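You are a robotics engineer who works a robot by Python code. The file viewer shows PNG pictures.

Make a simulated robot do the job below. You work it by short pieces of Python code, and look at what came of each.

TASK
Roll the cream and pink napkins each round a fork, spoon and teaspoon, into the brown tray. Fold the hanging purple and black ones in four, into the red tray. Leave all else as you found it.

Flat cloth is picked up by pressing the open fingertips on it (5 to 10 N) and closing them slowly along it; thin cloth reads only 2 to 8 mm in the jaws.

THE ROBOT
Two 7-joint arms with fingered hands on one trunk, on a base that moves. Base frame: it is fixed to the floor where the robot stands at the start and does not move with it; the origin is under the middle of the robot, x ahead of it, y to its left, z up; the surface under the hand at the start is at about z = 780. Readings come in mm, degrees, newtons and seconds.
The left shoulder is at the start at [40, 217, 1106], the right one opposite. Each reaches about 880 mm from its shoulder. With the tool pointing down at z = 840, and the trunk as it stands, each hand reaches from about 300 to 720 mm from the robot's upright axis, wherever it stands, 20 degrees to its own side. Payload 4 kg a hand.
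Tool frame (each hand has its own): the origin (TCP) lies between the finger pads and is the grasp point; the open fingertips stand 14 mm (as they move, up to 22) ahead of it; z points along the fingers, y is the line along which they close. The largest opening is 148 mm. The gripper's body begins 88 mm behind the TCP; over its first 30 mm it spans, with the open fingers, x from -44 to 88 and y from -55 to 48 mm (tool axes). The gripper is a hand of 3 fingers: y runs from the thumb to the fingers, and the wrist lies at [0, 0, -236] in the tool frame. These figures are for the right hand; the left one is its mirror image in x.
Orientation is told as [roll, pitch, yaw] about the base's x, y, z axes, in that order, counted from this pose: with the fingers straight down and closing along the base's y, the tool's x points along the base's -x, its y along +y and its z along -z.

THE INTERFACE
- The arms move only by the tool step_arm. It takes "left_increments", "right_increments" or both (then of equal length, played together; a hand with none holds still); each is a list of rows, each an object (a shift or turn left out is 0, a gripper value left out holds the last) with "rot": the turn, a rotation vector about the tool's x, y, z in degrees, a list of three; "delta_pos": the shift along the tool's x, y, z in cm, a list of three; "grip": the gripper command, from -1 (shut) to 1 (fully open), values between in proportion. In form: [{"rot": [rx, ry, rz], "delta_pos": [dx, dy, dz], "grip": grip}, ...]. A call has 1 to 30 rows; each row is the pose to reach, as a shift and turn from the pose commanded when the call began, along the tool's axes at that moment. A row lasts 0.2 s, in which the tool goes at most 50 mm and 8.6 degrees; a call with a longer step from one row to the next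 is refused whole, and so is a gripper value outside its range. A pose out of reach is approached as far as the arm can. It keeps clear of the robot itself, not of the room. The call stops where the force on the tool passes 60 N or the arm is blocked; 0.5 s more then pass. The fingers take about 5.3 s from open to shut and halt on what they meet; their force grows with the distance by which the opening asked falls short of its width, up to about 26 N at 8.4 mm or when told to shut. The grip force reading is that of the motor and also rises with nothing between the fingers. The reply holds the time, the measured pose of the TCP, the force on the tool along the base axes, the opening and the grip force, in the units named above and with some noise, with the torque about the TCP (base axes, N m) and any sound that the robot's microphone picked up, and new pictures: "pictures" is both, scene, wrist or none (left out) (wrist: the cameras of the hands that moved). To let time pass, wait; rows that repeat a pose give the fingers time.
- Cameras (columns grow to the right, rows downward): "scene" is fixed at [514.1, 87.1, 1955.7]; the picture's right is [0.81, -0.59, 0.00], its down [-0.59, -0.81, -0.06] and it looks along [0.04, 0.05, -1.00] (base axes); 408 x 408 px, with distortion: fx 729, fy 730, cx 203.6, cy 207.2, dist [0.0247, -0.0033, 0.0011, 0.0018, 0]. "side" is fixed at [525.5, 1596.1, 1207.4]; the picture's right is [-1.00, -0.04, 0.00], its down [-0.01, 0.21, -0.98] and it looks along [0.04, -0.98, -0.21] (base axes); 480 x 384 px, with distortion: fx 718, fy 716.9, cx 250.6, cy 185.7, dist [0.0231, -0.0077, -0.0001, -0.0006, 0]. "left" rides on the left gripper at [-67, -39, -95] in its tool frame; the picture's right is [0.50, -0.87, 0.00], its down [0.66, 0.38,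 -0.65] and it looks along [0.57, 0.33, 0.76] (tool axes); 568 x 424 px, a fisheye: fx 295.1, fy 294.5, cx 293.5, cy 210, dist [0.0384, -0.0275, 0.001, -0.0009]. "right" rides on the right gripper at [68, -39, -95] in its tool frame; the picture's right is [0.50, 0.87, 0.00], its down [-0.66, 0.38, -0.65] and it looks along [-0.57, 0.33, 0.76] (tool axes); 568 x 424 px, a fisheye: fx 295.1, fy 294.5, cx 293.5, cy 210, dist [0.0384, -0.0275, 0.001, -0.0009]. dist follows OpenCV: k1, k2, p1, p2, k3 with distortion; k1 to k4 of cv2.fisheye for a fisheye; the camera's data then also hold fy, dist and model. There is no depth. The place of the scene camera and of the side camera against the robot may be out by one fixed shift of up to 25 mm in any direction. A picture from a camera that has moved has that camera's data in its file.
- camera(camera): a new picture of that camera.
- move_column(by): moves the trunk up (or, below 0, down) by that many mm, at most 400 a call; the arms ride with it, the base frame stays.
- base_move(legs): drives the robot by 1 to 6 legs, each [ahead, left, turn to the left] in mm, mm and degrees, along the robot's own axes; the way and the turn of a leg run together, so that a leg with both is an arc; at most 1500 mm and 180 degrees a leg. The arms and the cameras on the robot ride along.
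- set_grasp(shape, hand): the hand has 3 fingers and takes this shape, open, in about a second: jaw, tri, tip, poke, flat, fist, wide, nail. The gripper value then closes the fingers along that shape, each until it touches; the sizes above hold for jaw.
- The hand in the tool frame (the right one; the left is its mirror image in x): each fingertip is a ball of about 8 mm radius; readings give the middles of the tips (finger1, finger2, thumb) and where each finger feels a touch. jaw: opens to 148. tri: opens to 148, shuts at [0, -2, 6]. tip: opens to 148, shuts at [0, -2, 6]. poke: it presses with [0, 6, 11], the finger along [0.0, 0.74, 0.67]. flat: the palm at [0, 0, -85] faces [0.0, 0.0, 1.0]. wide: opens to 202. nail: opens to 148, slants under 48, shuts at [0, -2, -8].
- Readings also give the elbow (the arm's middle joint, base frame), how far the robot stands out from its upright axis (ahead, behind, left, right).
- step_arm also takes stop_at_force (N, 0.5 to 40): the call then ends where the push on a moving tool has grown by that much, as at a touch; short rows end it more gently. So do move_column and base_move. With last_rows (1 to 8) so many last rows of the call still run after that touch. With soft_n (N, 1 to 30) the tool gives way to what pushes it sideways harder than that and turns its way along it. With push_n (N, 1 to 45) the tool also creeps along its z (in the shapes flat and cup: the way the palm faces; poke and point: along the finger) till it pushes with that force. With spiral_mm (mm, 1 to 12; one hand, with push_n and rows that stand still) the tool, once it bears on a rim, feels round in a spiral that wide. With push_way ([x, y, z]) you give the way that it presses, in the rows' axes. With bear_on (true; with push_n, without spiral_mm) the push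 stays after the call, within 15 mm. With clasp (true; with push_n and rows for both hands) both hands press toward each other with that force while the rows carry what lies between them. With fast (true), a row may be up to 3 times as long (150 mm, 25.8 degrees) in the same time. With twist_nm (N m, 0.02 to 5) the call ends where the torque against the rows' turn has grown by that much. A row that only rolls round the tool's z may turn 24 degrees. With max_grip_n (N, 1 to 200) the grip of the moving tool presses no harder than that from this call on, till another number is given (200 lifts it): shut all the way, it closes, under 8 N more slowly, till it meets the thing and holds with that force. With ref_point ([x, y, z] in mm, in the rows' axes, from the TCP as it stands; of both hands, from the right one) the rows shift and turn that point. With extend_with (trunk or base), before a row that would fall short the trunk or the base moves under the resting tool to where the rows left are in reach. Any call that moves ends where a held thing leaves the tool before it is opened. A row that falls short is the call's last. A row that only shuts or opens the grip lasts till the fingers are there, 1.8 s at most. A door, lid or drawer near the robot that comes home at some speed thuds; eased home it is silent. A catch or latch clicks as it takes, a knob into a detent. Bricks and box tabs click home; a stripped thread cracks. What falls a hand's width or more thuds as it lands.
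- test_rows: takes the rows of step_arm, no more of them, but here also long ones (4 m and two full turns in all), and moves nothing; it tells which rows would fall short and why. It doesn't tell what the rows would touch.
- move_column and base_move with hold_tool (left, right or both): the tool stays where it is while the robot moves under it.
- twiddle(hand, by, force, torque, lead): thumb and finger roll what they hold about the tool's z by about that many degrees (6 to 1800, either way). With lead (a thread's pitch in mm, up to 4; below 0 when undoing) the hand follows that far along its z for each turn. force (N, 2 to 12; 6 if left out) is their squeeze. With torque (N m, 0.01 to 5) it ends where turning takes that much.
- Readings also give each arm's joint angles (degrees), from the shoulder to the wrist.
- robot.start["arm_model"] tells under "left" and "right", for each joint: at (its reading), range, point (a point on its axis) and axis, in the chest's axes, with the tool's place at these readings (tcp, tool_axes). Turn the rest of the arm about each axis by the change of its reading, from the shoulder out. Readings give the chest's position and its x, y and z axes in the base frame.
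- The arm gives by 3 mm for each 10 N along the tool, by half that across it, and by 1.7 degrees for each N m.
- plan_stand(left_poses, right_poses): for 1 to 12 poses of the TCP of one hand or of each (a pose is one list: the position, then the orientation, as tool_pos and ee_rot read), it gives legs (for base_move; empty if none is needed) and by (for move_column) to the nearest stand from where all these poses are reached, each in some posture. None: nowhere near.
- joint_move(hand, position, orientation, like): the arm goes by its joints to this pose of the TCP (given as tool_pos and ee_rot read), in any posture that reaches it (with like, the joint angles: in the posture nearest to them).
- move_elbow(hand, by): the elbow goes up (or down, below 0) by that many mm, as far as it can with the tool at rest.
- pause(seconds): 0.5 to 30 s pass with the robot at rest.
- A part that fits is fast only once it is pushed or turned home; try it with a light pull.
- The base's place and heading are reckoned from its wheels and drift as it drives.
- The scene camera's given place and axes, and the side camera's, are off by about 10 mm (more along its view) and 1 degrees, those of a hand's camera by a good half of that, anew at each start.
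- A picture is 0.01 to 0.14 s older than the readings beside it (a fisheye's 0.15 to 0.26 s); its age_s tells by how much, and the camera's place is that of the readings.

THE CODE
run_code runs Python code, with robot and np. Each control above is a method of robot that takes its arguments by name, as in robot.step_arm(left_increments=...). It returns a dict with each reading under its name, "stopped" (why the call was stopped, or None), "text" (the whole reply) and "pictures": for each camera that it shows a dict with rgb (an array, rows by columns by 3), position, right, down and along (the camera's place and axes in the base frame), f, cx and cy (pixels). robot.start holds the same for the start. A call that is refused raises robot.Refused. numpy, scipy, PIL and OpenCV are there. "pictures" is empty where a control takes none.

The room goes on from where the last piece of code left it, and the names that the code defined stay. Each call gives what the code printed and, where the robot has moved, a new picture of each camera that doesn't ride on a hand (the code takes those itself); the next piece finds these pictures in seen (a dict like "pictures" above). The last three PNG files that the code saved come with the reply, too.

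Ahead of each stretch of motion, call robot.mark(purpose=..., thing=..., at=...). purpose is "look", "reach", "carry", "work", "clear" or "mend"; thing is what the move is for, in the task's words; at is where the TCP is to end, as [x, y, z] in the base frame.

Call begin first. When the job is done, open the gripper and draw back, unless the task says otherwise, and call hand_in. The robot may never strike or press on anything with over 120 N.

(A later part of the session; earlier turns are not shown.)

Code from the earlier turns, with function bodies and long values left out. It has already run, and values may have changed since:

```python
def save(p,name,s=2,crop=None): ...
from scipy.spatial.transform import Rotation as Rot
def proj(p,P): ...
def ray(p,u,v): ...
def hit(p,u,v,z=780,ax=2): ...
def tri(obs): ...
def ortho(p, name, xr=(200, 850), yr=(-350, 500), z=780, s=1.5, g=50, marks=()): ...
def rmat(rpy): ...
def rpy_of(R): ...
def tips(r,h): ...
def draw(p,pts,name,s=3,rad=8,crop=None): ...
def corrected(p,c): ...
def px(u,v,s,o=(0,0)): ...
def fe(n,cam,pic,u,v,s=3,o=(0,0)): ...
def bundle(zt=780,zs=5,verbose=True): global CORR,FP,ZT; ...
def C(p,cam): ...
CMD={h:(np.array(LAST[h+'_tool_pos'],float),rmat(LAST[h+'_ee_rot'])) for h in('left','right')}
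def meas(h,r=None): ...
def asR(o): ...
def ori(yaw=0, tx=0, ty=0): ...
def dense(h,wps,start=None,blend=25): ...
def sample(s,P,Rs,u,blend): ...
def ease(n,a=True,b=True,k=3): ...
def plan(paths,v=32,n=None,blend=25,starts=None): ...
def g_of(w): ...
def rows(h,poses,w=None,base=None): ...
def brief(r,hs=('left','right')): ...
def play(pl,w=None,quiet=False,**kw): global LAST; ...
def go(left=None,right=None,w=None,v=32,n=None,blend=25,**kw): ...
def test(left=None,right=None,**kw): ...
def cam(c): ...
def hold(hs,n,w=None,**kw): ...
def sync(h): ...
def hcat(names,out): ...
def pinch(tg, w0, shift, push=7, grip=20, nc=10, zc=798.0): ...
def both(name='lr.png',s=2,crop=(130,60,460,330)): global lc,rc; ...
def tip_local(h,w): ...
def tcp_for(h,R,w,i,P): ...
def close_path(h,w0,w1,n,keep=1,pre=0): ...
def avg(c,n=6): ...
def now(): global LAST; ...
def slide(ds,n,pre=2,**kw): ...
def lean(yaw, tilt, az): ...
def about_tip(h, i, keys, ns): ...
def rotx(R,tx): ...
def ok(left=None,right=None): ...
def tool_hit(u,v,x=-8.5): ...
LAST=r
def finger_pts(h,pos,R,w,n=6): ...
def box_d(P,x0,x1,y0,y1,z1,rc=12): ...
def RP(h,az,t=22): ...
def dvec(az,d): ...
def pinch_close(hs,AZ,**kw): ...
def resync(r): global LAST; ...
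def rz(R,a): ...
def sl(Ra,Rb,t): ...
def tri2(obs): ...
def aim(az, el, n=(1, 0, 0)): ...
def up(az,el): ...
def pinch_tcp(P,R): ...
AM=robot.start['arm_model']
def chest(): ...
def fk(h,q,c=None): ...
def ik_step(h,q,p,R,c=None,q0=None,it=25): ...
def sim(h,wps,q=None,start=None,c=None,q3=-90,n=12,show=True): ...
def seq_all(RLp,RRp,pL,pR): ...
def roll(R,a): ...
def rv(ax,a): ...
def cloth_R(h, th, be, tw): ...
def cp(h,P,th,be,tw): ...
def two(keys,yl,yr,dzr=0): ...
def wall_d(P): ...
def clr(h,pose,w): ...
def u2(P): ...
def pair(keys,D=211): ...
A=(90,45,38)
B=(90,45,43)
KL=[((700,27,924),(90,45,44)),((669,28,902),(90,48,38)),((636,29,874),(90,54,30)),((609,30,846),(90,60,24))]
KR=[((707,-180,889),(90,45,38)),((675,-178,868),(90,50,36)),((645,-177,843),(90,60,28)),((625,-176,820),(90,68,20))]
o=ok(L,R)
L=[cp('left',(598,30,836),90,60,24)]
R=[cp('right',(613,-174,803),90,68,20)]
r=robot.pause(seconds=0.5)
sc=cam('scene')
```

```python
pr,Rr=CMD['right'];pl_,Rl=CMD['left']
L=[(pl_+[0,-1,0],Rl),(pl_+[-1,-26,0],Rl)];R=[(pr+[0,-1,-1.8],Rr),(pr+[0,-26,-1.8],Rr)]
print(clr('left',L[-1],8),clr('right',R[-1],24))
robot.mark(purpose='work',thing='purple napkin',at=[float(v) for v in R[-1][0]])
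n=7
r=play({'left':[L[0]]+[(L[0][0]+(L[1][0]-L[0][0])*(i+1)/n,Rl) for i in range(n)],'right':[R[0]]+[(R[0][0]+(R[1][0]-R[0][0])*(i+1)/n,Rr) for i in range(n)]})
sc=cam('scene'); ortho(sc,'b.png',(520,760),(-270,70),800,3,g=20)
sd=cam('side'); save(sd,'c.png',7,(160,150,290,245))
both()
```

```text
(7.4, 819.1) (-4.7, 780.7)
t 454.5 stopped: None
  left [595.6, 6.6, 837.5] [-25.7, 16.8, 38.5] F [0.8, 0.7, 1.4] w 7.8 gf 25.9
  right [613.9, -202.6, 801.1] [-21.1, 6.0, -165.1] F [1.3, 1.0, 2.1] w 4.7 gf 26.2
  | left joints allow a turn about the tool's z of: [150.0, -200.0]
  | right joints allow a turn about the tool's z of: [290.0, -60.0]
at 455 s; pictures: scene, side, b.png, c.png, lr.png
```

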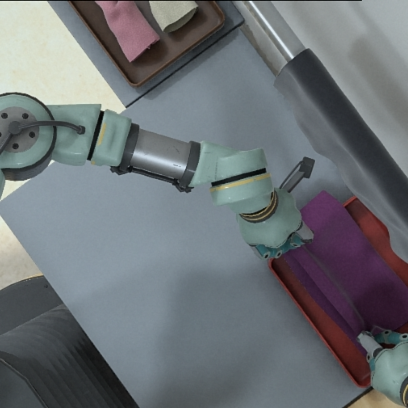

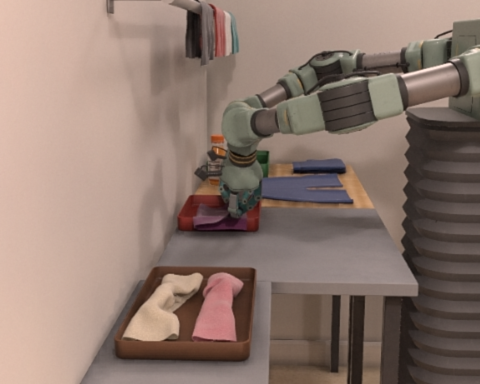

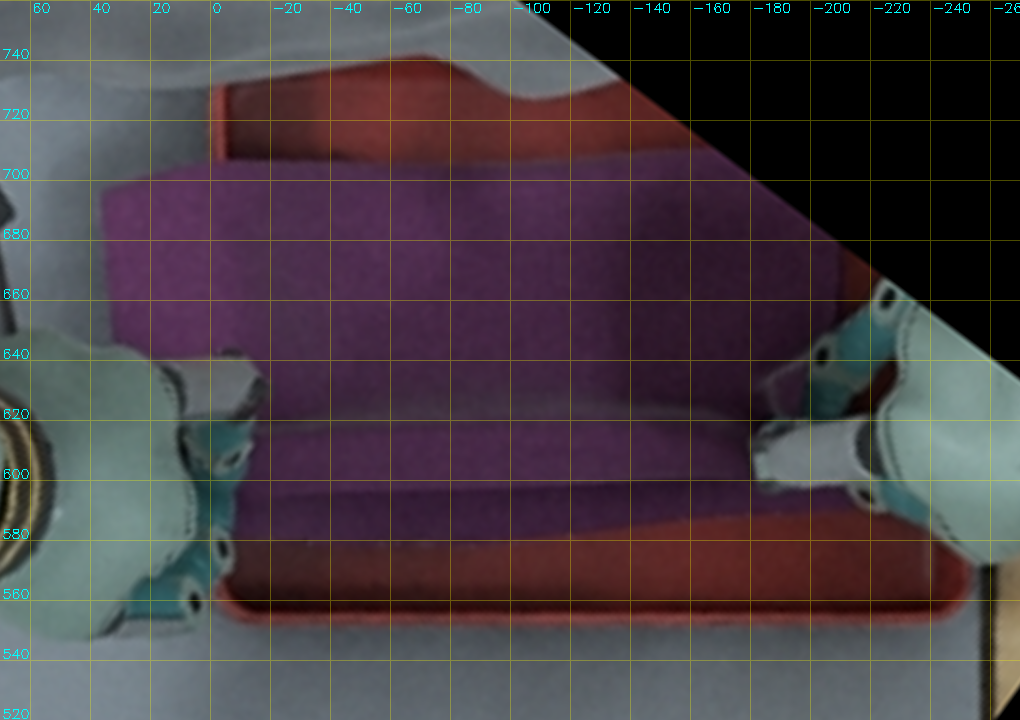

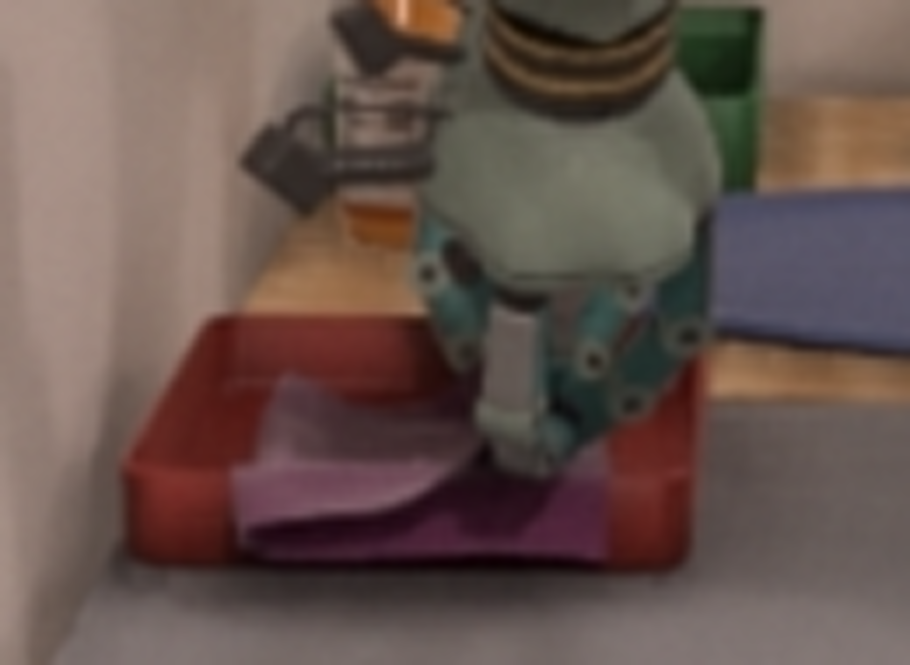

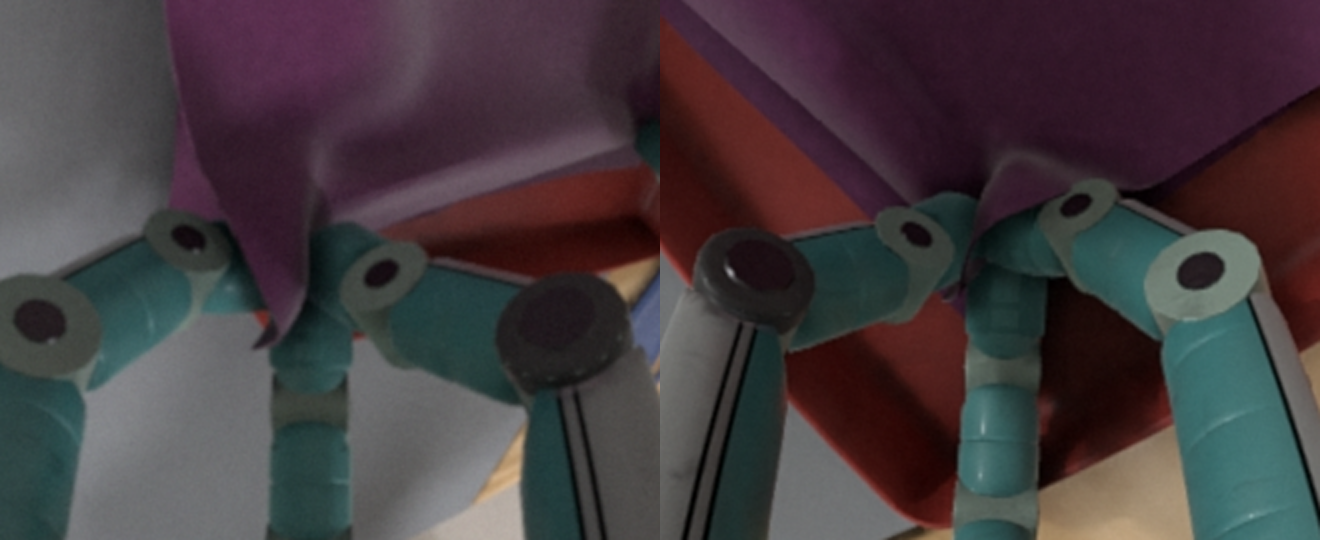

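```python
RD=np.diag([-1.,1,-1])
def SR(al,ga,i,h='left'):
    # finger i is the lower (scooping) one, on the +y side when the tool is upright
    t=tip_local(h,40)[i];u=RD@np.array([t[0],t[1],0]);psi=90-np.degrees(np.arctan2(u[1],u[0]))
    return rv([1,0,0],-al)@rv([0,1,0],-ga)@rv([0,0,1],psi)@RD
def pp(P,R): return (np.array(P,float)-R@[0,0,5],R)
print(np.array(AM['left']['range']).tolist())
for ga in (20,30):
  for i in (0,1,2):
    R0=SR(52,ga,i);p0=tcp_for('left',R0,56,i,[643,17,791])
    W=[(p0+[0,45,8],R0),(p0,R0)]+[pp(P,SR(a,ga,i)) for P,a in [((643,10,826),50),((644,-55,878),30),((646,-130,868),12),((648,-186,818),3)]]
    print('ga',ga,'finger',i,'clr',clr('left',(p0,R0),56),'cam',(p0+R0@[-67,-39,-95]).round(0),(W[-1][0]+W[-1][1]@[-67,-39,-95]).round(0),'turn',round(np.degrees(Rot.from_matrix(CMD['left'][1].T@R0).magnitude())))
    o=sim('left',W);print(o[1:]);print(ok(W)[1][:260])
```

```text
[[-66.0, 170.0], [-23.0, 147.0], [-147.0, 147.0], [2.0, 144.0], [-164.0, 164.0], [-164.0, 164.0], [-172.0, 172.0]]
ga 20 finger 0 clr (6.0, 782.0) cam [672. 112. 861.] [ 677. -141.  933.] turn 35
   left [641.  44. 831.] [ 67.  30. -89.  70. -70.  32. -17.] err 0.0 elbow [ 345.  374. 1055.]
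   left [641.  -1. 823.] [ 67.  25. -91.  69. -74.  29. -11.] err 0.0 elbow [ 357.  343. 1050.]
   left [641.  14. 829.] [ 68.  27. -91.  71. -78.  31.  -7.] err 0.0 elbow [ 356.  353. 1058.]
   left [642. -53. 882.] [  79.   15.  -91.   73. -118.   56.   21.] err 0.0 elbow [ 395.  279. 1112.]
   left [ 644. -129.  873.] [  80.   -8.  -91.   50. -131.   75.   13.] err 0.0 elbow [ 394.  137. 1122.]
   left [ 646. -186.  823.] [  75.  -26.  -99.   20. -142.   78.    2.] err 110.5 elbow [ 344.   27. 1097.]
(np.float64(-17.18405952366281), np.float64(20.1373080945083))
left hand would fall short: row 6 (row 6: joint 2 at its end (1 is at the shoulder); short by 29.0 mm and 4.0 degrees; no clear posture reaches the last pose from here; it does with the base 100.0 mm ahead and 0.0 to the left; it does with the tool turned by [
ga 20 finger 1 clr (6.0, 782.0) cam [608.  22. 939.] [ 614. -259.  916.] turn 99
   left [641.  44. 831.] [  67.   30.  -89.   70.  -70.   32. -137.] err 0.0 elbow [ 345.  374. 1055.]
   left [641.  -1. 823.] [  67.   25.  -91.   69.  -74.   29. -131.] err 0.0 elbow [ 357.  343. 1049.]
   left [641.  14. 829.] [  68.   27.  -91.   71.  -78.   31. -127.] err 0.0 elbow [ 356.  353. 1057.]
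   left [642. -53. 882.] [  79.   15.  -91.   73. -118.   56.  -99.] err 0.0 elbow [ 395.  279. 1112.]
   left [ 644. -129.  873.] [  80.   -8.  -91.   50. -131.   75. -107.] err 0.0 elbow [ 394.  137. 1122.]
   left [ 646. -186.  823.] [  71.  -39.  -84.   -0. -122.   64. -133.] err 68.9 elbow [ 292.  -39. 1100.]
(np.float64(-16.178374585365063), np.float64(18.261599457910265))
left hand would fall short: row 6 (row 6: joint 2 at its end (1 is at the shoulder); short by 29.0 mm and 4.0 degrees; no clear posture reaches the last pose from here; it does with the base 100.0 mm ahead and 0.0 to the left; it does with the tool turned by [
ga 20 finger 2 clr (6.0, 782.0) cam [545.  76. 833.] [ 551. -143.  887.] turn 144
   left [641.  44. 831.] [ 68.  30. -91.  70. -68.  31. 102.] err 0.0 elbow [ 347.  374. 1059.]
   left [641.  -1. 823.] [ 67.  25. -91.  69. -74.  29. 109.] err 0.0 elbow [ 357.  343. 1049.]
   left [641.  14. 829.] [ 68.  27. -91.  71. -78.  31. 113.] err 0.0 elbow [ 356.  353. 1058.]
   left [642. -53. 882.] [  79.   15.  -91.   73. -118.   56.  141.] err 0.0 elbow [ 395.  279. 1112.]
   left [ 644. -129.  873.] [  80.   -8.  -91.   50. -131.   75.  133.] err 0.0 elbow [ 394.  137. 1122.]
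   left [ 646. -186.  823.] [  71.  -39.  -84.   -0. -123.   64.  107.] err 71.8 elbow [ 293.  -39. 1102.]
(np.float64(-16.10627368109013), np.float64(17.553290350456706))
left hand would fall short: row 6 (row 6: joint 2 at its end (1 is at the shoulder); short by 29.0 mm and 4.0 degrees; no clear posture reaches the last pose from here; it does with the base 100.0 mm ahead and 0.0 to the left; it does with the tool turned by [
ga 30 finger 0 clr (6.0, 782.0) cam [651. 114. 863.] [ 656. -141.  936.] turn 42
   left [640.  44. 830.] [  64.   33.  -89.   81. -103.   19.   22.] err 0.0 elbow [ 332.  389. 1044.]
   left [640.  -1. 822.] [  63.   28.  -89.   79. -117.   19.   34.] err 0.0 elbow [ 344.  357. 1033.]
   left [640.  13. 829.] [  65.   29.  -90.   81. -118.   21.   35.] err 0.0 elbow [ 344.  367. 1044.]
   left [642. -53. 882.] [  76.   17.  -91.   83. -141.   55.   41.] err 0.0 elbow [ 389.  291. 1097.]
   left [ 644. -129.  872.] [  78.   -4.  -91.   63. -148.   76.   27.] err 0.0 elbow [ 395.  158. 1105.]
   left [ 646. -186.  822.] [  72.  -28.  -89.   22. -149.   70.   12.] err 0.1 elbow [ 336.   19. 1088.]
(np.float64(-4.65678530884351), np.float64(7.533723991815066))
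left hand would fall short: row 6 (row 6: joint 2 at its end (1 is at the shoulder); short by 7.0 mm and 1.0 degrees; the last pose is in reach with the trunk moved by -50.0 mm; with extend_with the robot looks for a place from which the rows are in reach)
lef
ga 30 finger 1 clr (6.0, 782.0) cam [592.  16. 934.] [ 598. -259.  908.] turn 99
   left [640.  44. 830.] [  65.   33.  -91.   81. -103.   18.  -98.] err 0.0 elbow [ 333.  389. 1048.]
   left [640.  -1. 822.] [  63.   28.  -89.   79. -116.   19.  -86.] err 0.0 elbow [ 344.  357. 1033.]
   left [640.  13. 829.] [  65.   29.  -90.   81. -118.   21.  -85.] err 0.0 elbow [ 344.  367. 1044.]
   left [642. -53. 882.] [  76.   17.  -91.   83. -141.   55.  -79.] err 0.0 elbow [ 389.  291. 1097.]
   left [ 644. -129.  872.] [  78.   -4.  -91.   63. -148.   76.  -93.] err 0.0 elbow [ 395.  158. 1105.]
   left [ 646. -186.  822.] [  72.  -28.  -89.   22. -149.   70. -108.] err 0.1 elbow [ 336.   19. 1088.]
(np.float64(-4.626127965509895), np.float64(18.137484272657503))
left hand would fall short: row 6 (row 6: joint 2 at its end (1 is at the shoulder); short by 8.0 mm and 1.0 degrees; the last pose is in reach with the trunk moved by -150.0 mm; with extend_with the robot looks for a place from which the rows are in reach)
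le
ga 30 finger 2 clr (6.0, 782.0) cam [534.  62. 822.] [ 540. -144.  869.] turn 147
   left [640.  44. 830.] [  65.   33.  -91.   81. -103.   18.  142.] err 0.0 elbow [ 333.  389. 1048.]
   left [640.  -1. 822.] [  63.   28.  -89.   79. -116.   19.  154.] err 0.0 elbow [ 344.  357. 1033.]
   left [640.  13. 829.] [  65.   29.  -90.   81. -118.   21.  155.] err 0.0 elbow [ 344.  367. 1044.]
   left [642. -53. 882.] [  76.   17.  -91.   83. -141.   55.  161.] err 0.0 elbow [ 389.  291. 1097.]
   left [ 644. -129.  872.] [  78.   -4.  -91.   63. -148.   76.  147.] err 0.0 elbow [ 395.  158. 1105.]
   left [ 646. -186.  822.] [  72.  -28.  -89.   22. -148.   70.  132.] err 0.1 elbow [ 336.   18. 1088.]
(np.float64(-4.678999000204932), np.float64(32.106947684149404))
left hand would fall short: row 6 (row 6: joint 2 at its end (1 is at the shoulder); short by 7.0 mm and 1.0 degrees; the last pose is in reach with the trunk moved by -50.0 mm; with extend_with the robot looks for a place from which the rows are in reach)
lef
at 455 s; pictures: scene, side
```

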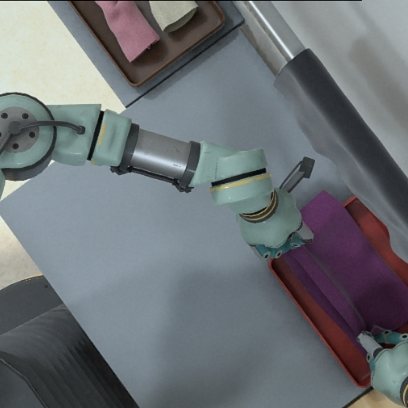

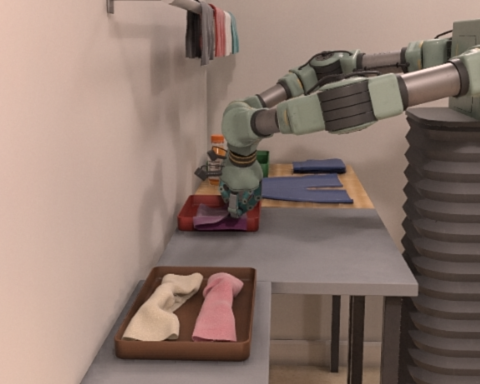

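```python
GA=32
for al,P in [(10,(648,-183,820)),(6,(648,-183,820))]:
    R0=SR(52,GA,0);p0=tcp_for('left',R0,56,0,[643,17,791])
    W=[(p0+[0,45,8],R0),(p0,R0)]+[pp(P_,SR(a,GA,0)) for P_,a in [((643,10,826),50),((644,-55,878),32),((646,-130,868),16),(P,al)]]
    print(al,ok(W)[1][:200])
pr,Rr=CMD['right'];pl_,Rl=CMD['left']
print(clr('right',(pr+[-3,0,8],Rr),20),clr('right',(pr+[-8,-8,35],Rr),26),clr('left',(pl_+[-3,2,4],Rl),24))
RPARK=cp('right',(560,-330,960),90,55,30)
Lw=[(pl_+[-3,34,8],Rl),(p0+[0,50,12],R0)];Rw=[(pr+[-10,-10,45],Rr),RPARK]
print(ok(Lw,Rw))
```

```text
10 every row is in reach
left fingertips at the last pose, as now bent (base frame): [[647.0, -174.0, 820.0], [643.0, -187.0, 820.0], [652.0, -186.0, 824.0]]
6 every row is in reach
left fingertips at the last pose, as now bent (base frame): [[647.0, -174.0, 821.0], [643.0, -187.0, 820.0], [652.0, -186.0, 824.0]]
(2.0, 789.2) (14.3, 815.4) (13.2, 819.5)
(True, 'every row is in reach\nleft fingertips at the last pose, as now bent (base frame): [[642.0, 52.0, 825.0], [638.0, 43.0, 833.0], [647.0, 46.0, 836.0]]\nright fingertips at the last pose, as now bent (base frame): [[567.0, -331.0, 960.0], [560.0, -338.0, 957.0], [558.0, -324.0, 962.0]]')
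at 455 s; pictures: scene, side
```

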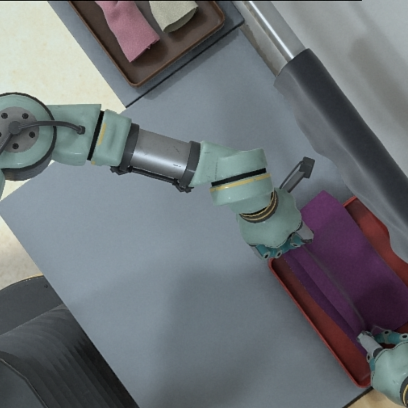

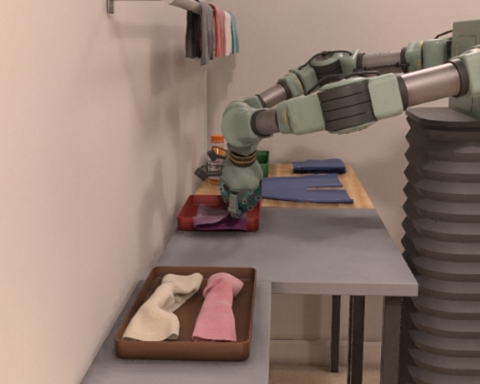

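```python
robot.mark(purpose='clear',thing='purple napkin',at=[float(v) for v in pr+[-10,-8,42]])
dl=[(-1,0,1),(-2,0,2),(-3,1,3),(-4,2,4),(-4,3,4),(-4,10,5),(-4,20,6),(-4,30,8),(-4,36,9)]
dr=[(-1,0,3),(-3,1,6),(-4,1,8),(-5,1,9),(-5,1,10),(-6,-1,16),(-8,-4,26),(-10,-7,36),(-10,-8,42)]
r=play({'left':[(pl_+d,Rl) for d in dl],'right':[(pr+d,Rr) for d in dr]},{'left':[6,12,18,24,26,28,32,36,40],'right':[6,12,16,20,21,22,24,26,28]})
sc=cam('scene'); ortho(sc,'b.png',(520,760),(-270,70),800,3,g=20)
sd=cam('side'); save(sd,'c.png',7,(160,150,290,245))
both()
```

```text
t 457.3 stopped: None
  left [591.8, 42.4, 846.8] [-25.7, 16.8, 38.5] F [1.0, 0.2, 0.9] w 40.3 gf 0.1
  right [603.0, -210.8, 842.9] [-21.1, 6.0, -165.2] F [1.9, -0.2, -0.9] w 28.3 gf 0.1
  | left joints allow a turn about the tool's z of: [140.0, -200.0]
  | right joints allow a turn about the tool's z of: [290.0, -60.0]
at 458 s; pictures: scene, side, b.png, c.png, lr.png
```

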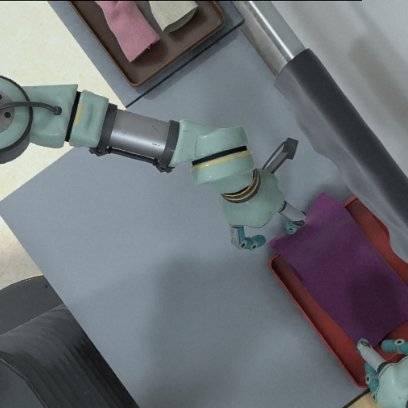

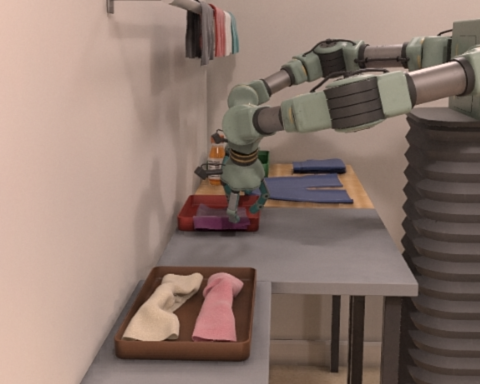

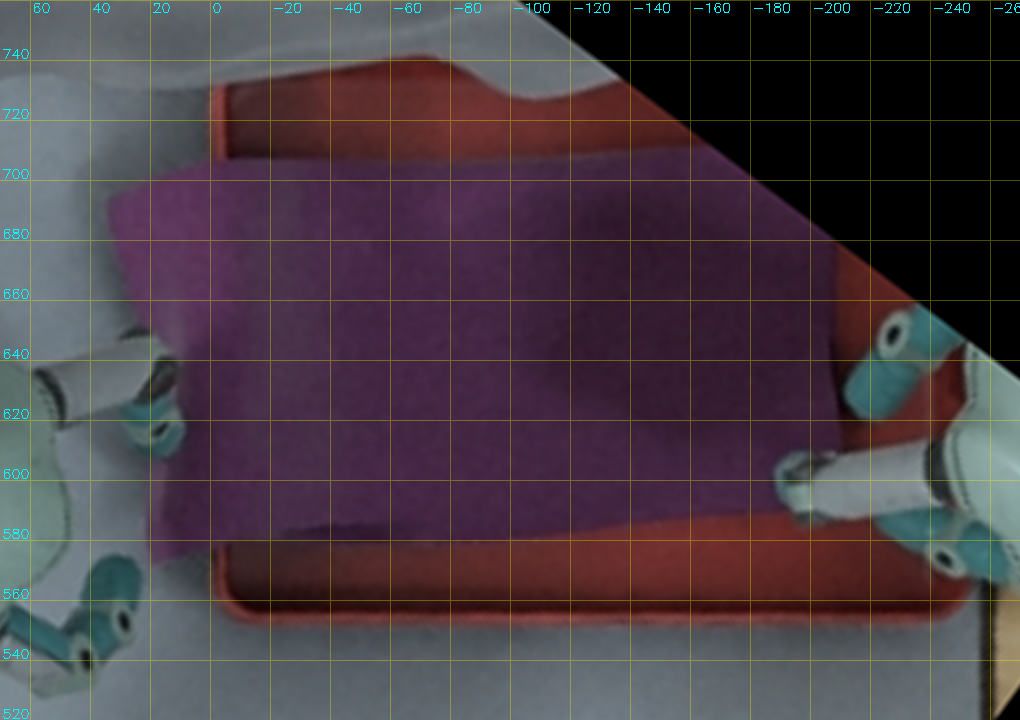

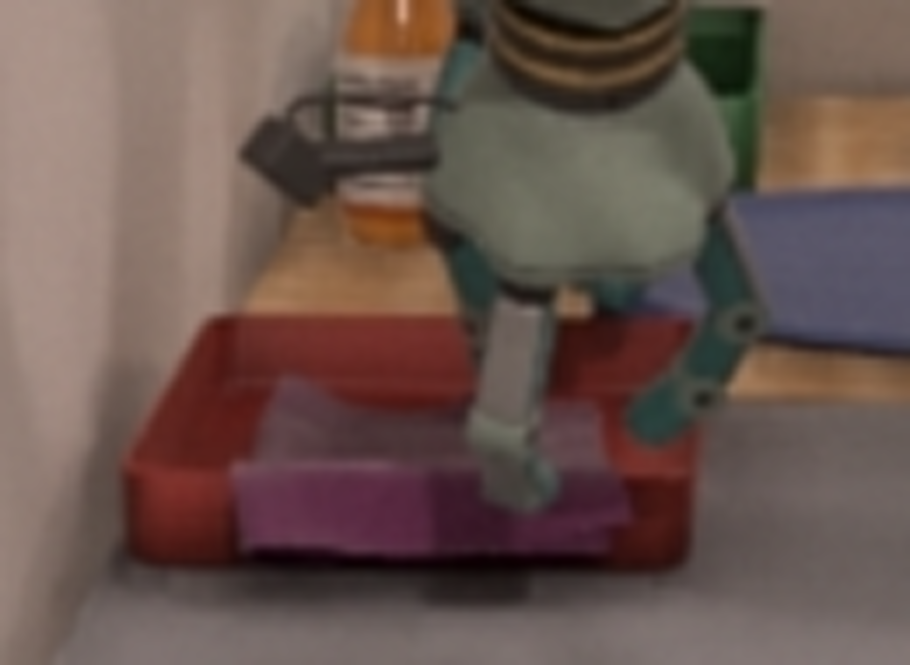

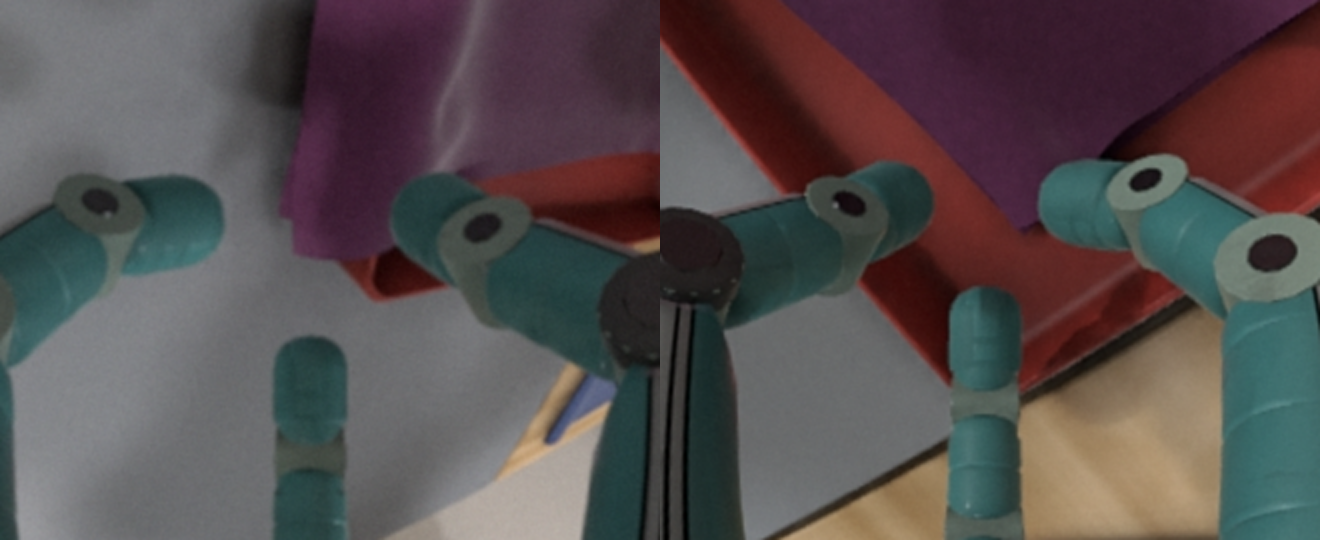

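```python
R0=SR(52,GA,0);p0=tcp_for('left',R0,56,0,[643,17,791])
Lw=[(p0+[-8,42,16],R0),(p0+[0,34,2],R0)]
Rw=[(CMD['right'][0]+[-15,-40,50],sl(CMD['right'][1],RPARK[1],.4)),RPARK]
print(ok(Lw,Rw)[0])
robot.mark(purpose='reach',thing='purple napkin',at=[float(v) for v in Lw[-1][0]])
r=go(Lw,Rw,w={'left':56,'right':44},v=26)
print(tips(LAST,'left'))
sc=cam('scene'); ortho(sc,'b.png',(520,760),(-270,70),800,3,g=20)
sd=cam('side'); save(sd,'c.png',7,(160,150,290,245))
lc=cam('left');save(lc,'a.png',2)
```

```text
True
t 461.2 stopped: None
  left [639.6, 33.4, 823.2] [-52.4, 31.5, 60.2] F [1.0, 1.1, 2.8] w 55.1 gf 0.1
  right [558.7, -333.2, 962.8] [-32.3, 17.4, -172.2] F [2.9, 0.6, -1.0] w 44.2 gf 0.2
  | left_touch: [[-48.3, 31.0, -6.4], -, -]
  | left joints allow a turn about the tool's z of: [270.0, -210.0]
  | right joints allow a turn about the tool's z of: [300.0, -50.0]
[[642.86289751  51.60530488 792.67852602]
 [615.92795657   5.11480566 824.81001274]
 [668.77936233  31.64220941 843.9921857 ]]
at 461 s; pictures: scene, side, b.png, c.png, a.png
```

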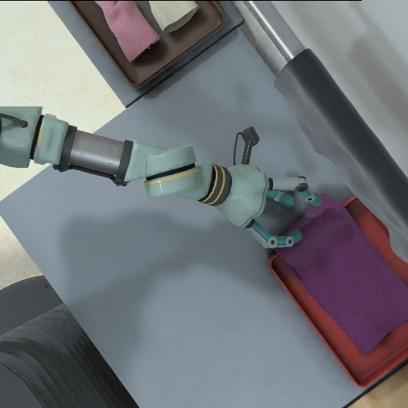

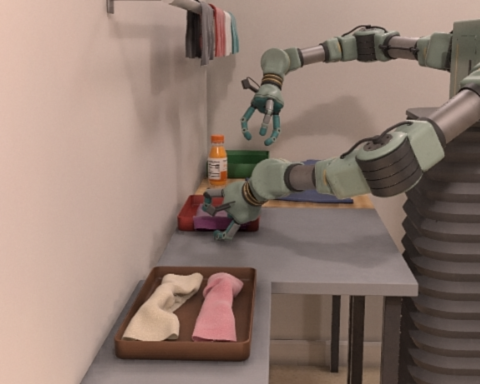

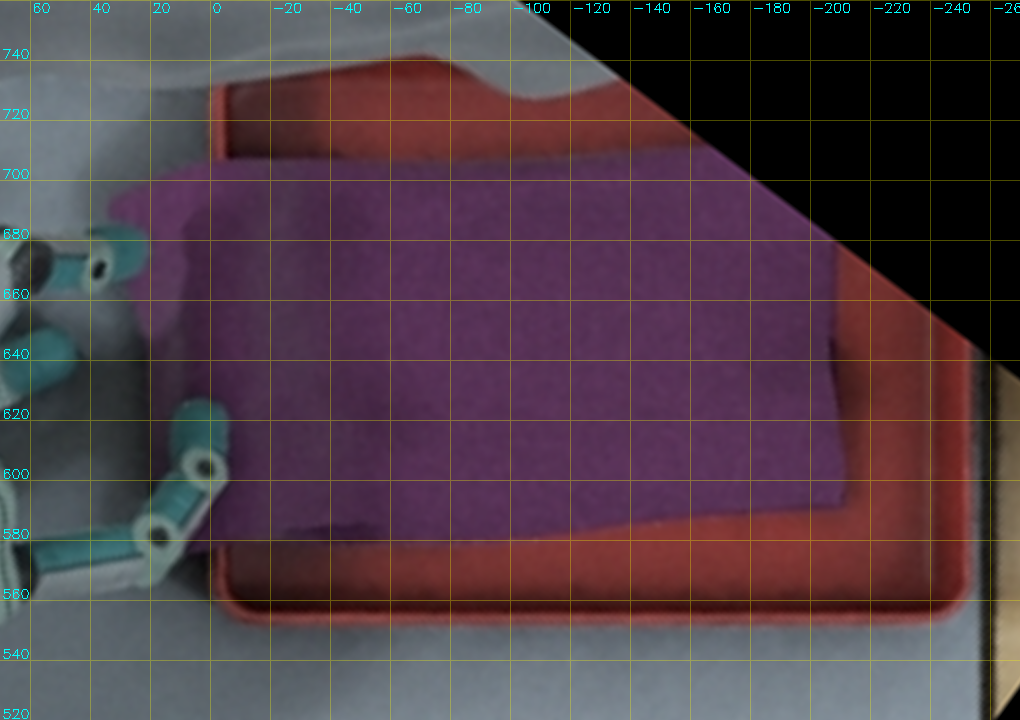

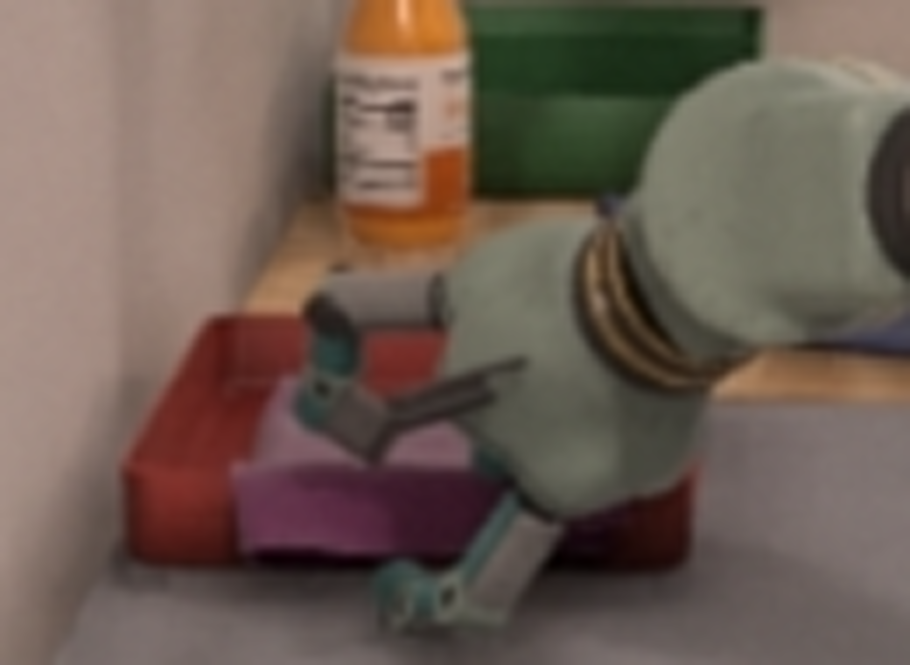

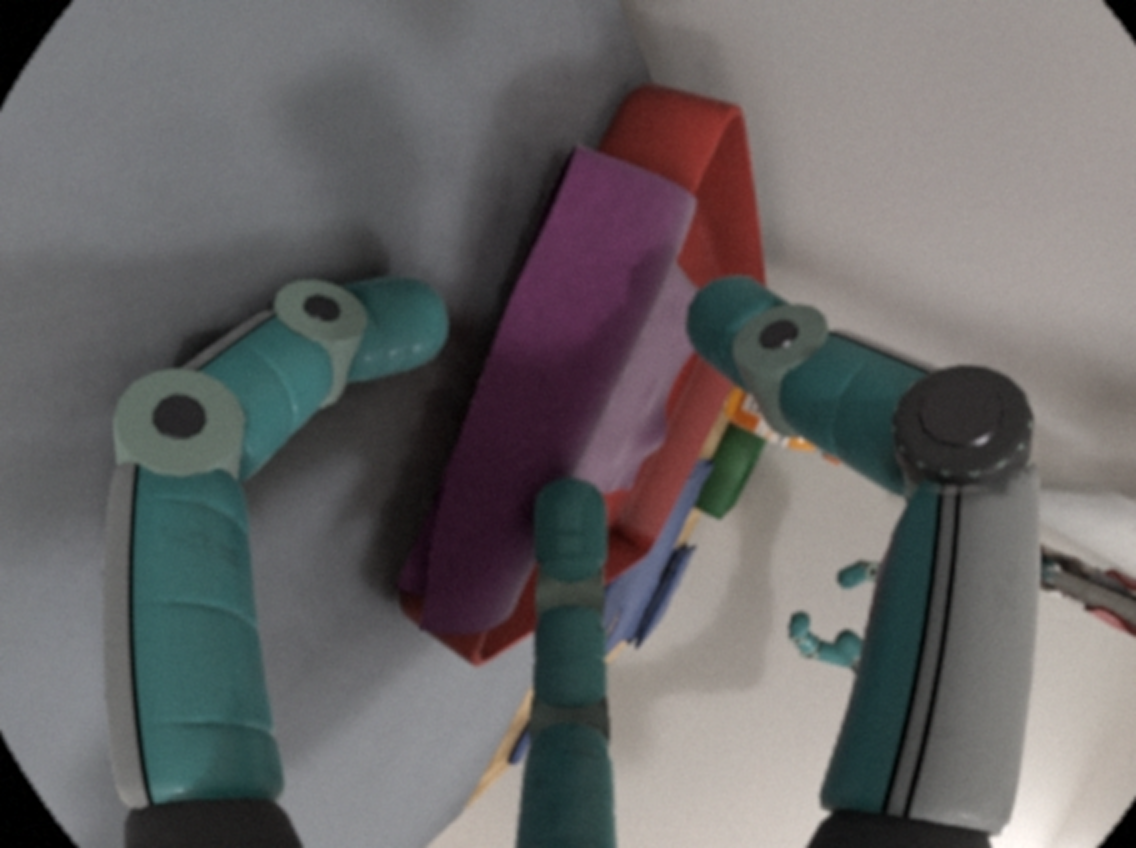

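```python
print('far corner',tri2([(lc,px(577,148,2)),(sc,proj(sc,np.array([692,35,800.])))]))
print('far corner',tri2([(lc,px(577,148,2)),(sd,px(243,548,7,(160,150)))]))
print('near top corner',tri2([(lc,px(419,626,2)),(sd,px(630,520,7,(160,150)))]))
for uv in [(530,255),(500,330),(470,410),(445,480),(402,590)]:
    d=ray(lc,*px(*uv,2));print(uv,[(lc['position']+d*(y-lc['position'][1])/d[1]).round(0) for y in (20,24,28)])
d=ray(sd,*px(400,558,7,(160,150)));print([(sd['position']+d*(y-sd['position'][1])/d[1]).round(0) for y in (24,)])
for al in (45,52):
  for ro in (0,-12,12):
    for w in (56,70):
        R1=SR(al,GA,0)@rv([0,0,1],ro);out=[]
        for y in (50,38,26,15):
            p=tcp_for('left',R1,w,0,[643,y,792]);out.append(clr('left',(p,R1),w))
        print(al,ro,w,out,(p+tip_local('left',w)@R1.T).round(0).tolist())
```

```text
far corner (array([692.23805997,  35.06114329, 799.89471109]), [0.2, 0.2])
far corner (array([696.80616136,  25.47800081, 794.616959  ]), [0.7, 0.7])
near top corner (array([571.90707202,  16.60137235, 803.97579478]), [0.3, 0.3])
(530, 255) [array([669.,  20., 793.]), array([668.,  24., 795.]), array([668.,  28., 797.])]
(500, 330) [array([650.,  20., 794.]), array([650.,  24., 796.]), array([650.,  28., 798.])]
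(470, 410) [array([629.,  20., 795.]), array([630.,  24., 798.]), array([631.,  28., 800.])]
(445, 480) [array([611.,  20., 797.]), array([613.,  24., 799.]), array([614.,  28., 801.])]
(402, 590) [array([580.,  20., 798.]), array([582.,  24., 800.]), array([584.,  28., 802.])]
[array([646.,  24., 792.])]
45 0 56 [(-6.7, 783.0), (-0.4, 783.0), (10.2, 783.0), (4.0, 783.0)] [[643.0, 15.0, 792.0], [617.0, -34.0, 818.0], [669.0, -11.0, 841.0]]
45 0 70 [(0.6, 783.0), (10.4, 783.0), (15.0, 783.0), (4.0, 783.0)] [[643.0, 15.0, 792.0], [612.0, -44.0, 823.0], [674.0, -16.0, 851.0]]
45 -12 56 [(1.4, 783.0), (4.0, 783.0), (13.3, 783.0), (4.0, 783.0)] [[643.0, 15.0, 792.0], [627.0, -34.0, 826.0], [678.0, -2.0, 840.0]]
45 -12 70 [(9.0, 783.0), (15.4, 783.0), (15.0, 783.0), (4.0, 783.0)] [[643.0, 15.0, 792.0], [624.0, -43.0, 833.0], [685.0, -5.0, 849.0]]
45 12 56 [(-9.0, 783.0), (-6.8, 783.0), (3.1, 783.0), (4.0, 783.0)] [[643.0, 15.0, 792.0], [608.0, -33.0, 809.0], [659.0, -19.0, 841.0]]
45 12 70 [(-7.5, 783.0), (2.3, 783.0), (12.1, 783.0), (4.0, 783.0)] [[643.0, 15.0, 792.0], [601.0, -42.0, 812.0], [662.0, -26.0, 850.0]]
52 0 56 [(-0.6, 783.0), (0.5, 783.0), (9.5, 783.0), (4.0, 783.0)] [[643.0, 15.0, 792.0], [617.0, -31.0, 824.0], [669.0, -5.0, 844.0]]
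52 0 70 [(5.5, 783.0), (11.0, 783.0), (15.0, 783.0), (4.0, 783.0)] [[643.0, 15.0, 792.0], [612.0, -40.0, 830.0], [674.0, -9.0, 855.0]]
52 -12 56 [(7.6, 783.0), (7.4, 783.0), (13.1, 783.0), (4.0, 783.0)] [[643.0, 15.0, 792.0], [627.0, -29.0, 832.0], [678.0, 4.0, 842.0]]
52 -12 70 [(15.0, 783.0), (17.7, 783.0), (15.0, 783.0), (4.0, 783.0)] [[643.0, 15.0, 792.0], [624.0, -38.0, 840.0], [685.0, 2.0, 851.0]]
52 12 56 [(-6.6, 783.0), (-6.1, 783.0), (2.7, 783.0), (4.0, 783.0)] [[643.0, 15.0, 792.0], [608.0, -31.0, 815.0], [659.0, -13.0, 845.0]]
52 12 70 [(-5.5, 783.0), (3.2, 783.0), (12.0, 783.0), (4.0, 783.0)] [[643.0, 15.0, 792.0], [601.0, -40.0, 819.0], [662.0, -19.0, 855.0]]
at 461 s; pictures: none, as the robot has not moved
```

```python
def two_tips(h,A,B,Rn,i=0,j=1):
    A=np.array(A,float);B=np.array(B,float);D=np.linalg.norm(B-A);w=2*(D/np.sqrt(3)-7.7)
    T=tip_local(h,w);a=Rn@(T[j]-T[i])/D;b=(B-A)/D;ax=np.cross(a,b);s=np.linalg.norm(ax)
    Rm=Rot.from_rotvec(ax/s*np.arctan2(s,a@b)).as_matrix()@Rn
    return (tcp_for(h,Rm,w,i,A),Rm),w
K=[((643,49,796),(617,0,831),50),((642,45,796),(616,-9,830),46),((641,41,794),(615,-16,824),42),((641,39,792),(615,-19,816),38),((641,38,790.3),(615,-20,809),34),((641,38,790),(615,-20,806),32)]
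ps=[];ws=[]
for A_,B_,al in K:
    p,w=two_tips('left',A_,B_,SR(al,GA,0));ps.append(p);ws.append(w);print(round(w,1),clr('left',p,w),p[1][:,2].round(2))
print(ok(ps)[0])
robot.mark(purpose='reach',thing='purple napkin',at=[float(v) for v in ps[-1][0]])
r=play({'left':ps},{'left':ws})
print(tips(LAST,'left'))
sc=cam('scene'); ortho(sc,'b.png',(520,760),(-270,70),800,3,g=20)
sd=cam('side'); save(sd,'c.png',7,(160,150,290,245))
lc=cam('left');save(lc,'a.png',2)
```

```text
60.3 (6.0, 787.0) [ 0.52 -0.66 -0.54]
64.2 (6.2, 787.0) [ 0.52 -0.62 -0.58]
64.8 (6.3, 785.0) [ 0.53 -0.57 -0.63]
63.1 (6.0, 783.0) [ 0.53 -0.52 -0.67]
61.1 (5.4, 781.3) [ 0.53 -0.47 -0.71]
60.3 (5.2, 781.0) [ 0.53 -0.44 -0.72]
True
t 463.0 stopped: None
  left [638.8, 8.5, 813.9] [-41.7, 14.4, 66.1] F [1.1, 1.3, 2.1] w 61.6 gf 0.1
  | left joints allow a turn about the tool's z of: [280.0, -170.0]
[[ 6.40970697e+02  3.77408804e+01  7.88750269e+02]
 [ 6.14005513e+02 -1.89242173e+01  8.06200928e+02]
 [ 6.69844612e+02  6.44235506e-01  8.34913305e+02]]
at 463 s; pictures: scene, side, b.png, c.png, a.png
```

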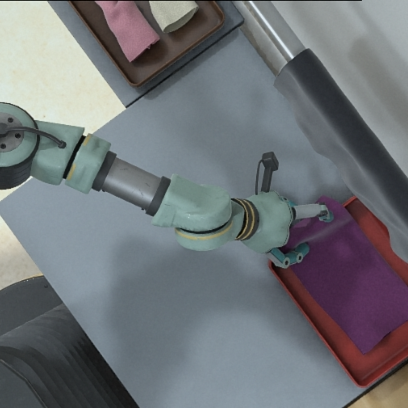

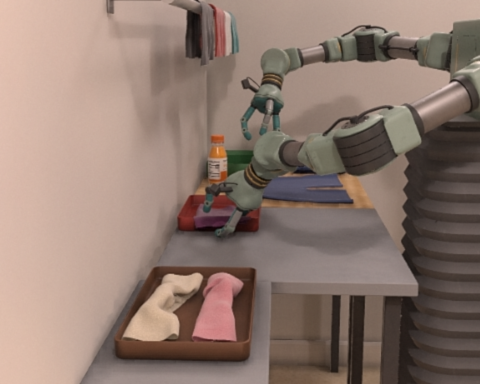

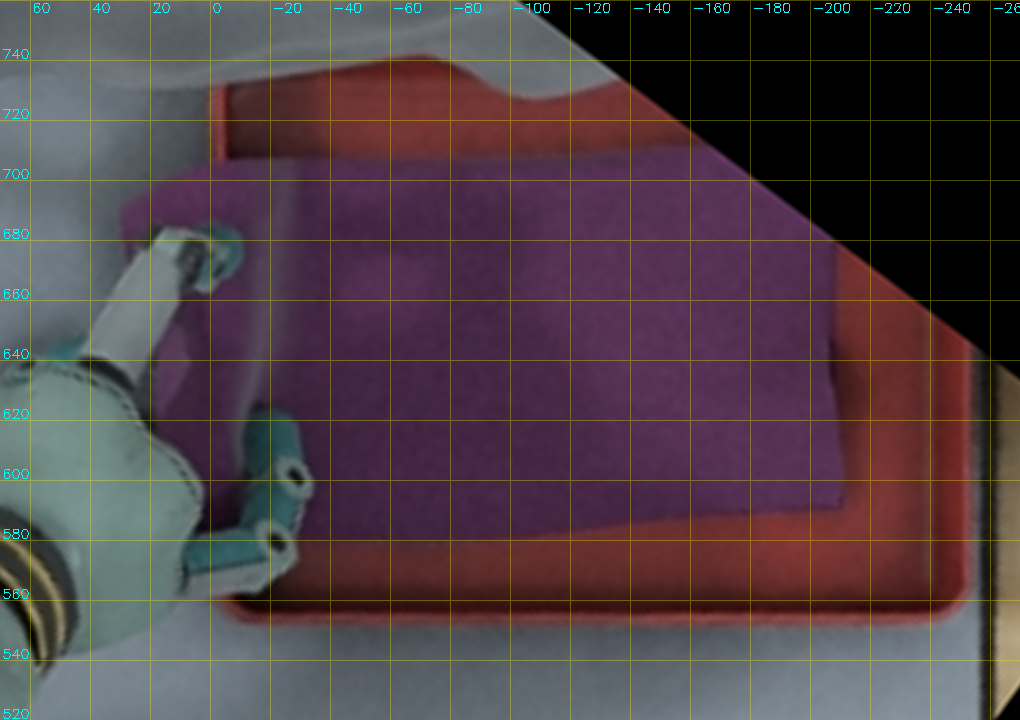

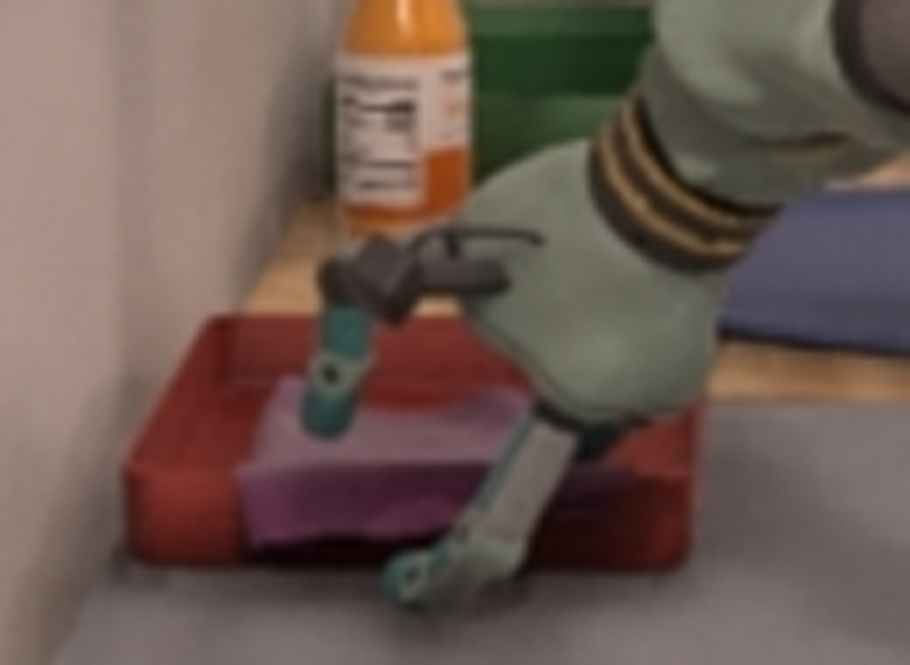

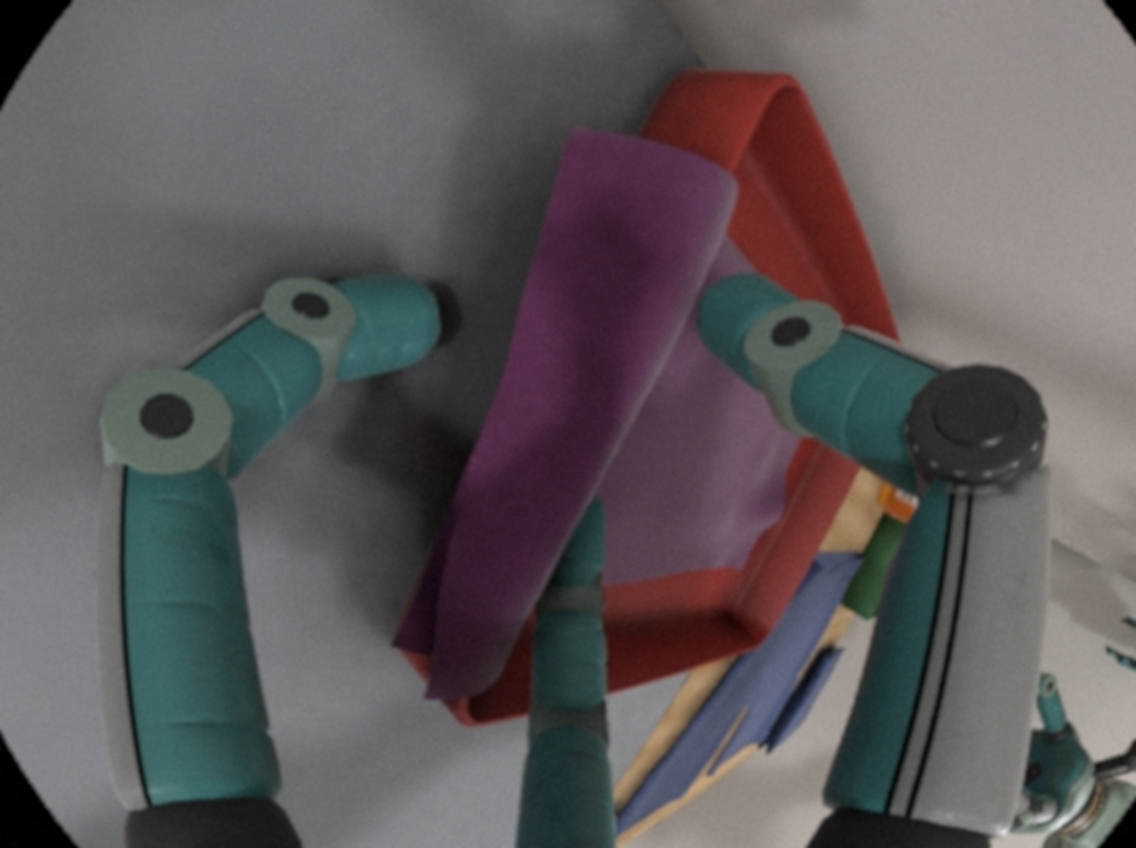

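```python
for uv in [(525,290),(505,370),(480,435),(455,500),(392,643)]:
    d=ray(lc,*px(*uv,2));print(uv,[(lc['position']+d*(y-lc['position'][1])/d[1]).round(0) for y in (16,20,24)])
d=ray(sd,*px(400,537,7,(160,150)));print([(sd['position']+d*(y-sd['position'][1])/d[1]).round(0) for y in (20,)])
K=[((641,33,790),(615,-20,806),32),((641,27,790),(616,-20,807),34),((641,21,790),(618,-20,808),36),((641,16,790),(620,-20,809),38),((641,12.5,790.5),(621,-20,811),40),((641,12,798),(622,-19,818),42),((641,12,807),(623,-17,826),43),((641,12,816),(624,-14,833),43),((641,10,824),(626,-12,838),42)]
ps=[];ws=[]
for A_,B_,al in K:
    p,w=two_tips('left',A_,B_,SR(al,GA,0));ps.append(p);ws.append(w);print(round(w,1),clr('left',p,w),p[1][:,2].round(2),(p[0]+p[1]@tip_local('left',w)[2]).round(0))
print(ok(ps)[0])
```

```text
(525, 290) [array([658.,  16., 795.]), array([658.,  20., 799.]), array([657.,  24., 804.])]
(505, 370) [array([641.,  16., 800.]), array([642.,  20., 805.]), array([642.,  24., 809.])]
(480, 435) [array([627.,  16., 802.]), array([628.,  20., 806.]), array([629.,  24., 811.])]
(455, 500) [array([613.,  16., 804.]), array([615.,  20., 808.]), array([616.,  24., 812.])]
(392, 643) [array([576.,  16., 804.]), array([580.,  20., 809.]), array([583.,  24., 813.])]
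[array([647.,  20., 798.])]
55.2 (4.5, 781.0) [ 0.52 -0.47 -0.71] [667.  -2. 832.]
49.1 (4.0, 781.0) [ 0.51 -0.52 -0.69] [664.  -4. 830.]
42.7 (3.0, 781.0) [ 0.49 -0.57 -0.66] [662.  -5. 828.]
37.5 (1.0, 781.0) [ 0.48 -0.61 -0.63] [660.  -5. 826.]
34.6 (0.7, 781.5) [ 0.47 -0.66 -0.59] [659.  -6. 825.]
32.5 (1.0, 789.0) [ 0.48 -0.66 -0.58] [658.  -5. 832.]
29.7 (1.0, 798.0) [ 0.48 -0.67 -0.57] [657.  -3. 839.]
25.5 (1.0, 807.0) [ 0.47 -0.68 -0.56] [655.  -2. 845.]
19.3 (2.3, 815.0) [ 0.46 -0.68 -0.57] [653.  -3. 849.]
True
at 463 s; pictures: scene, side
```

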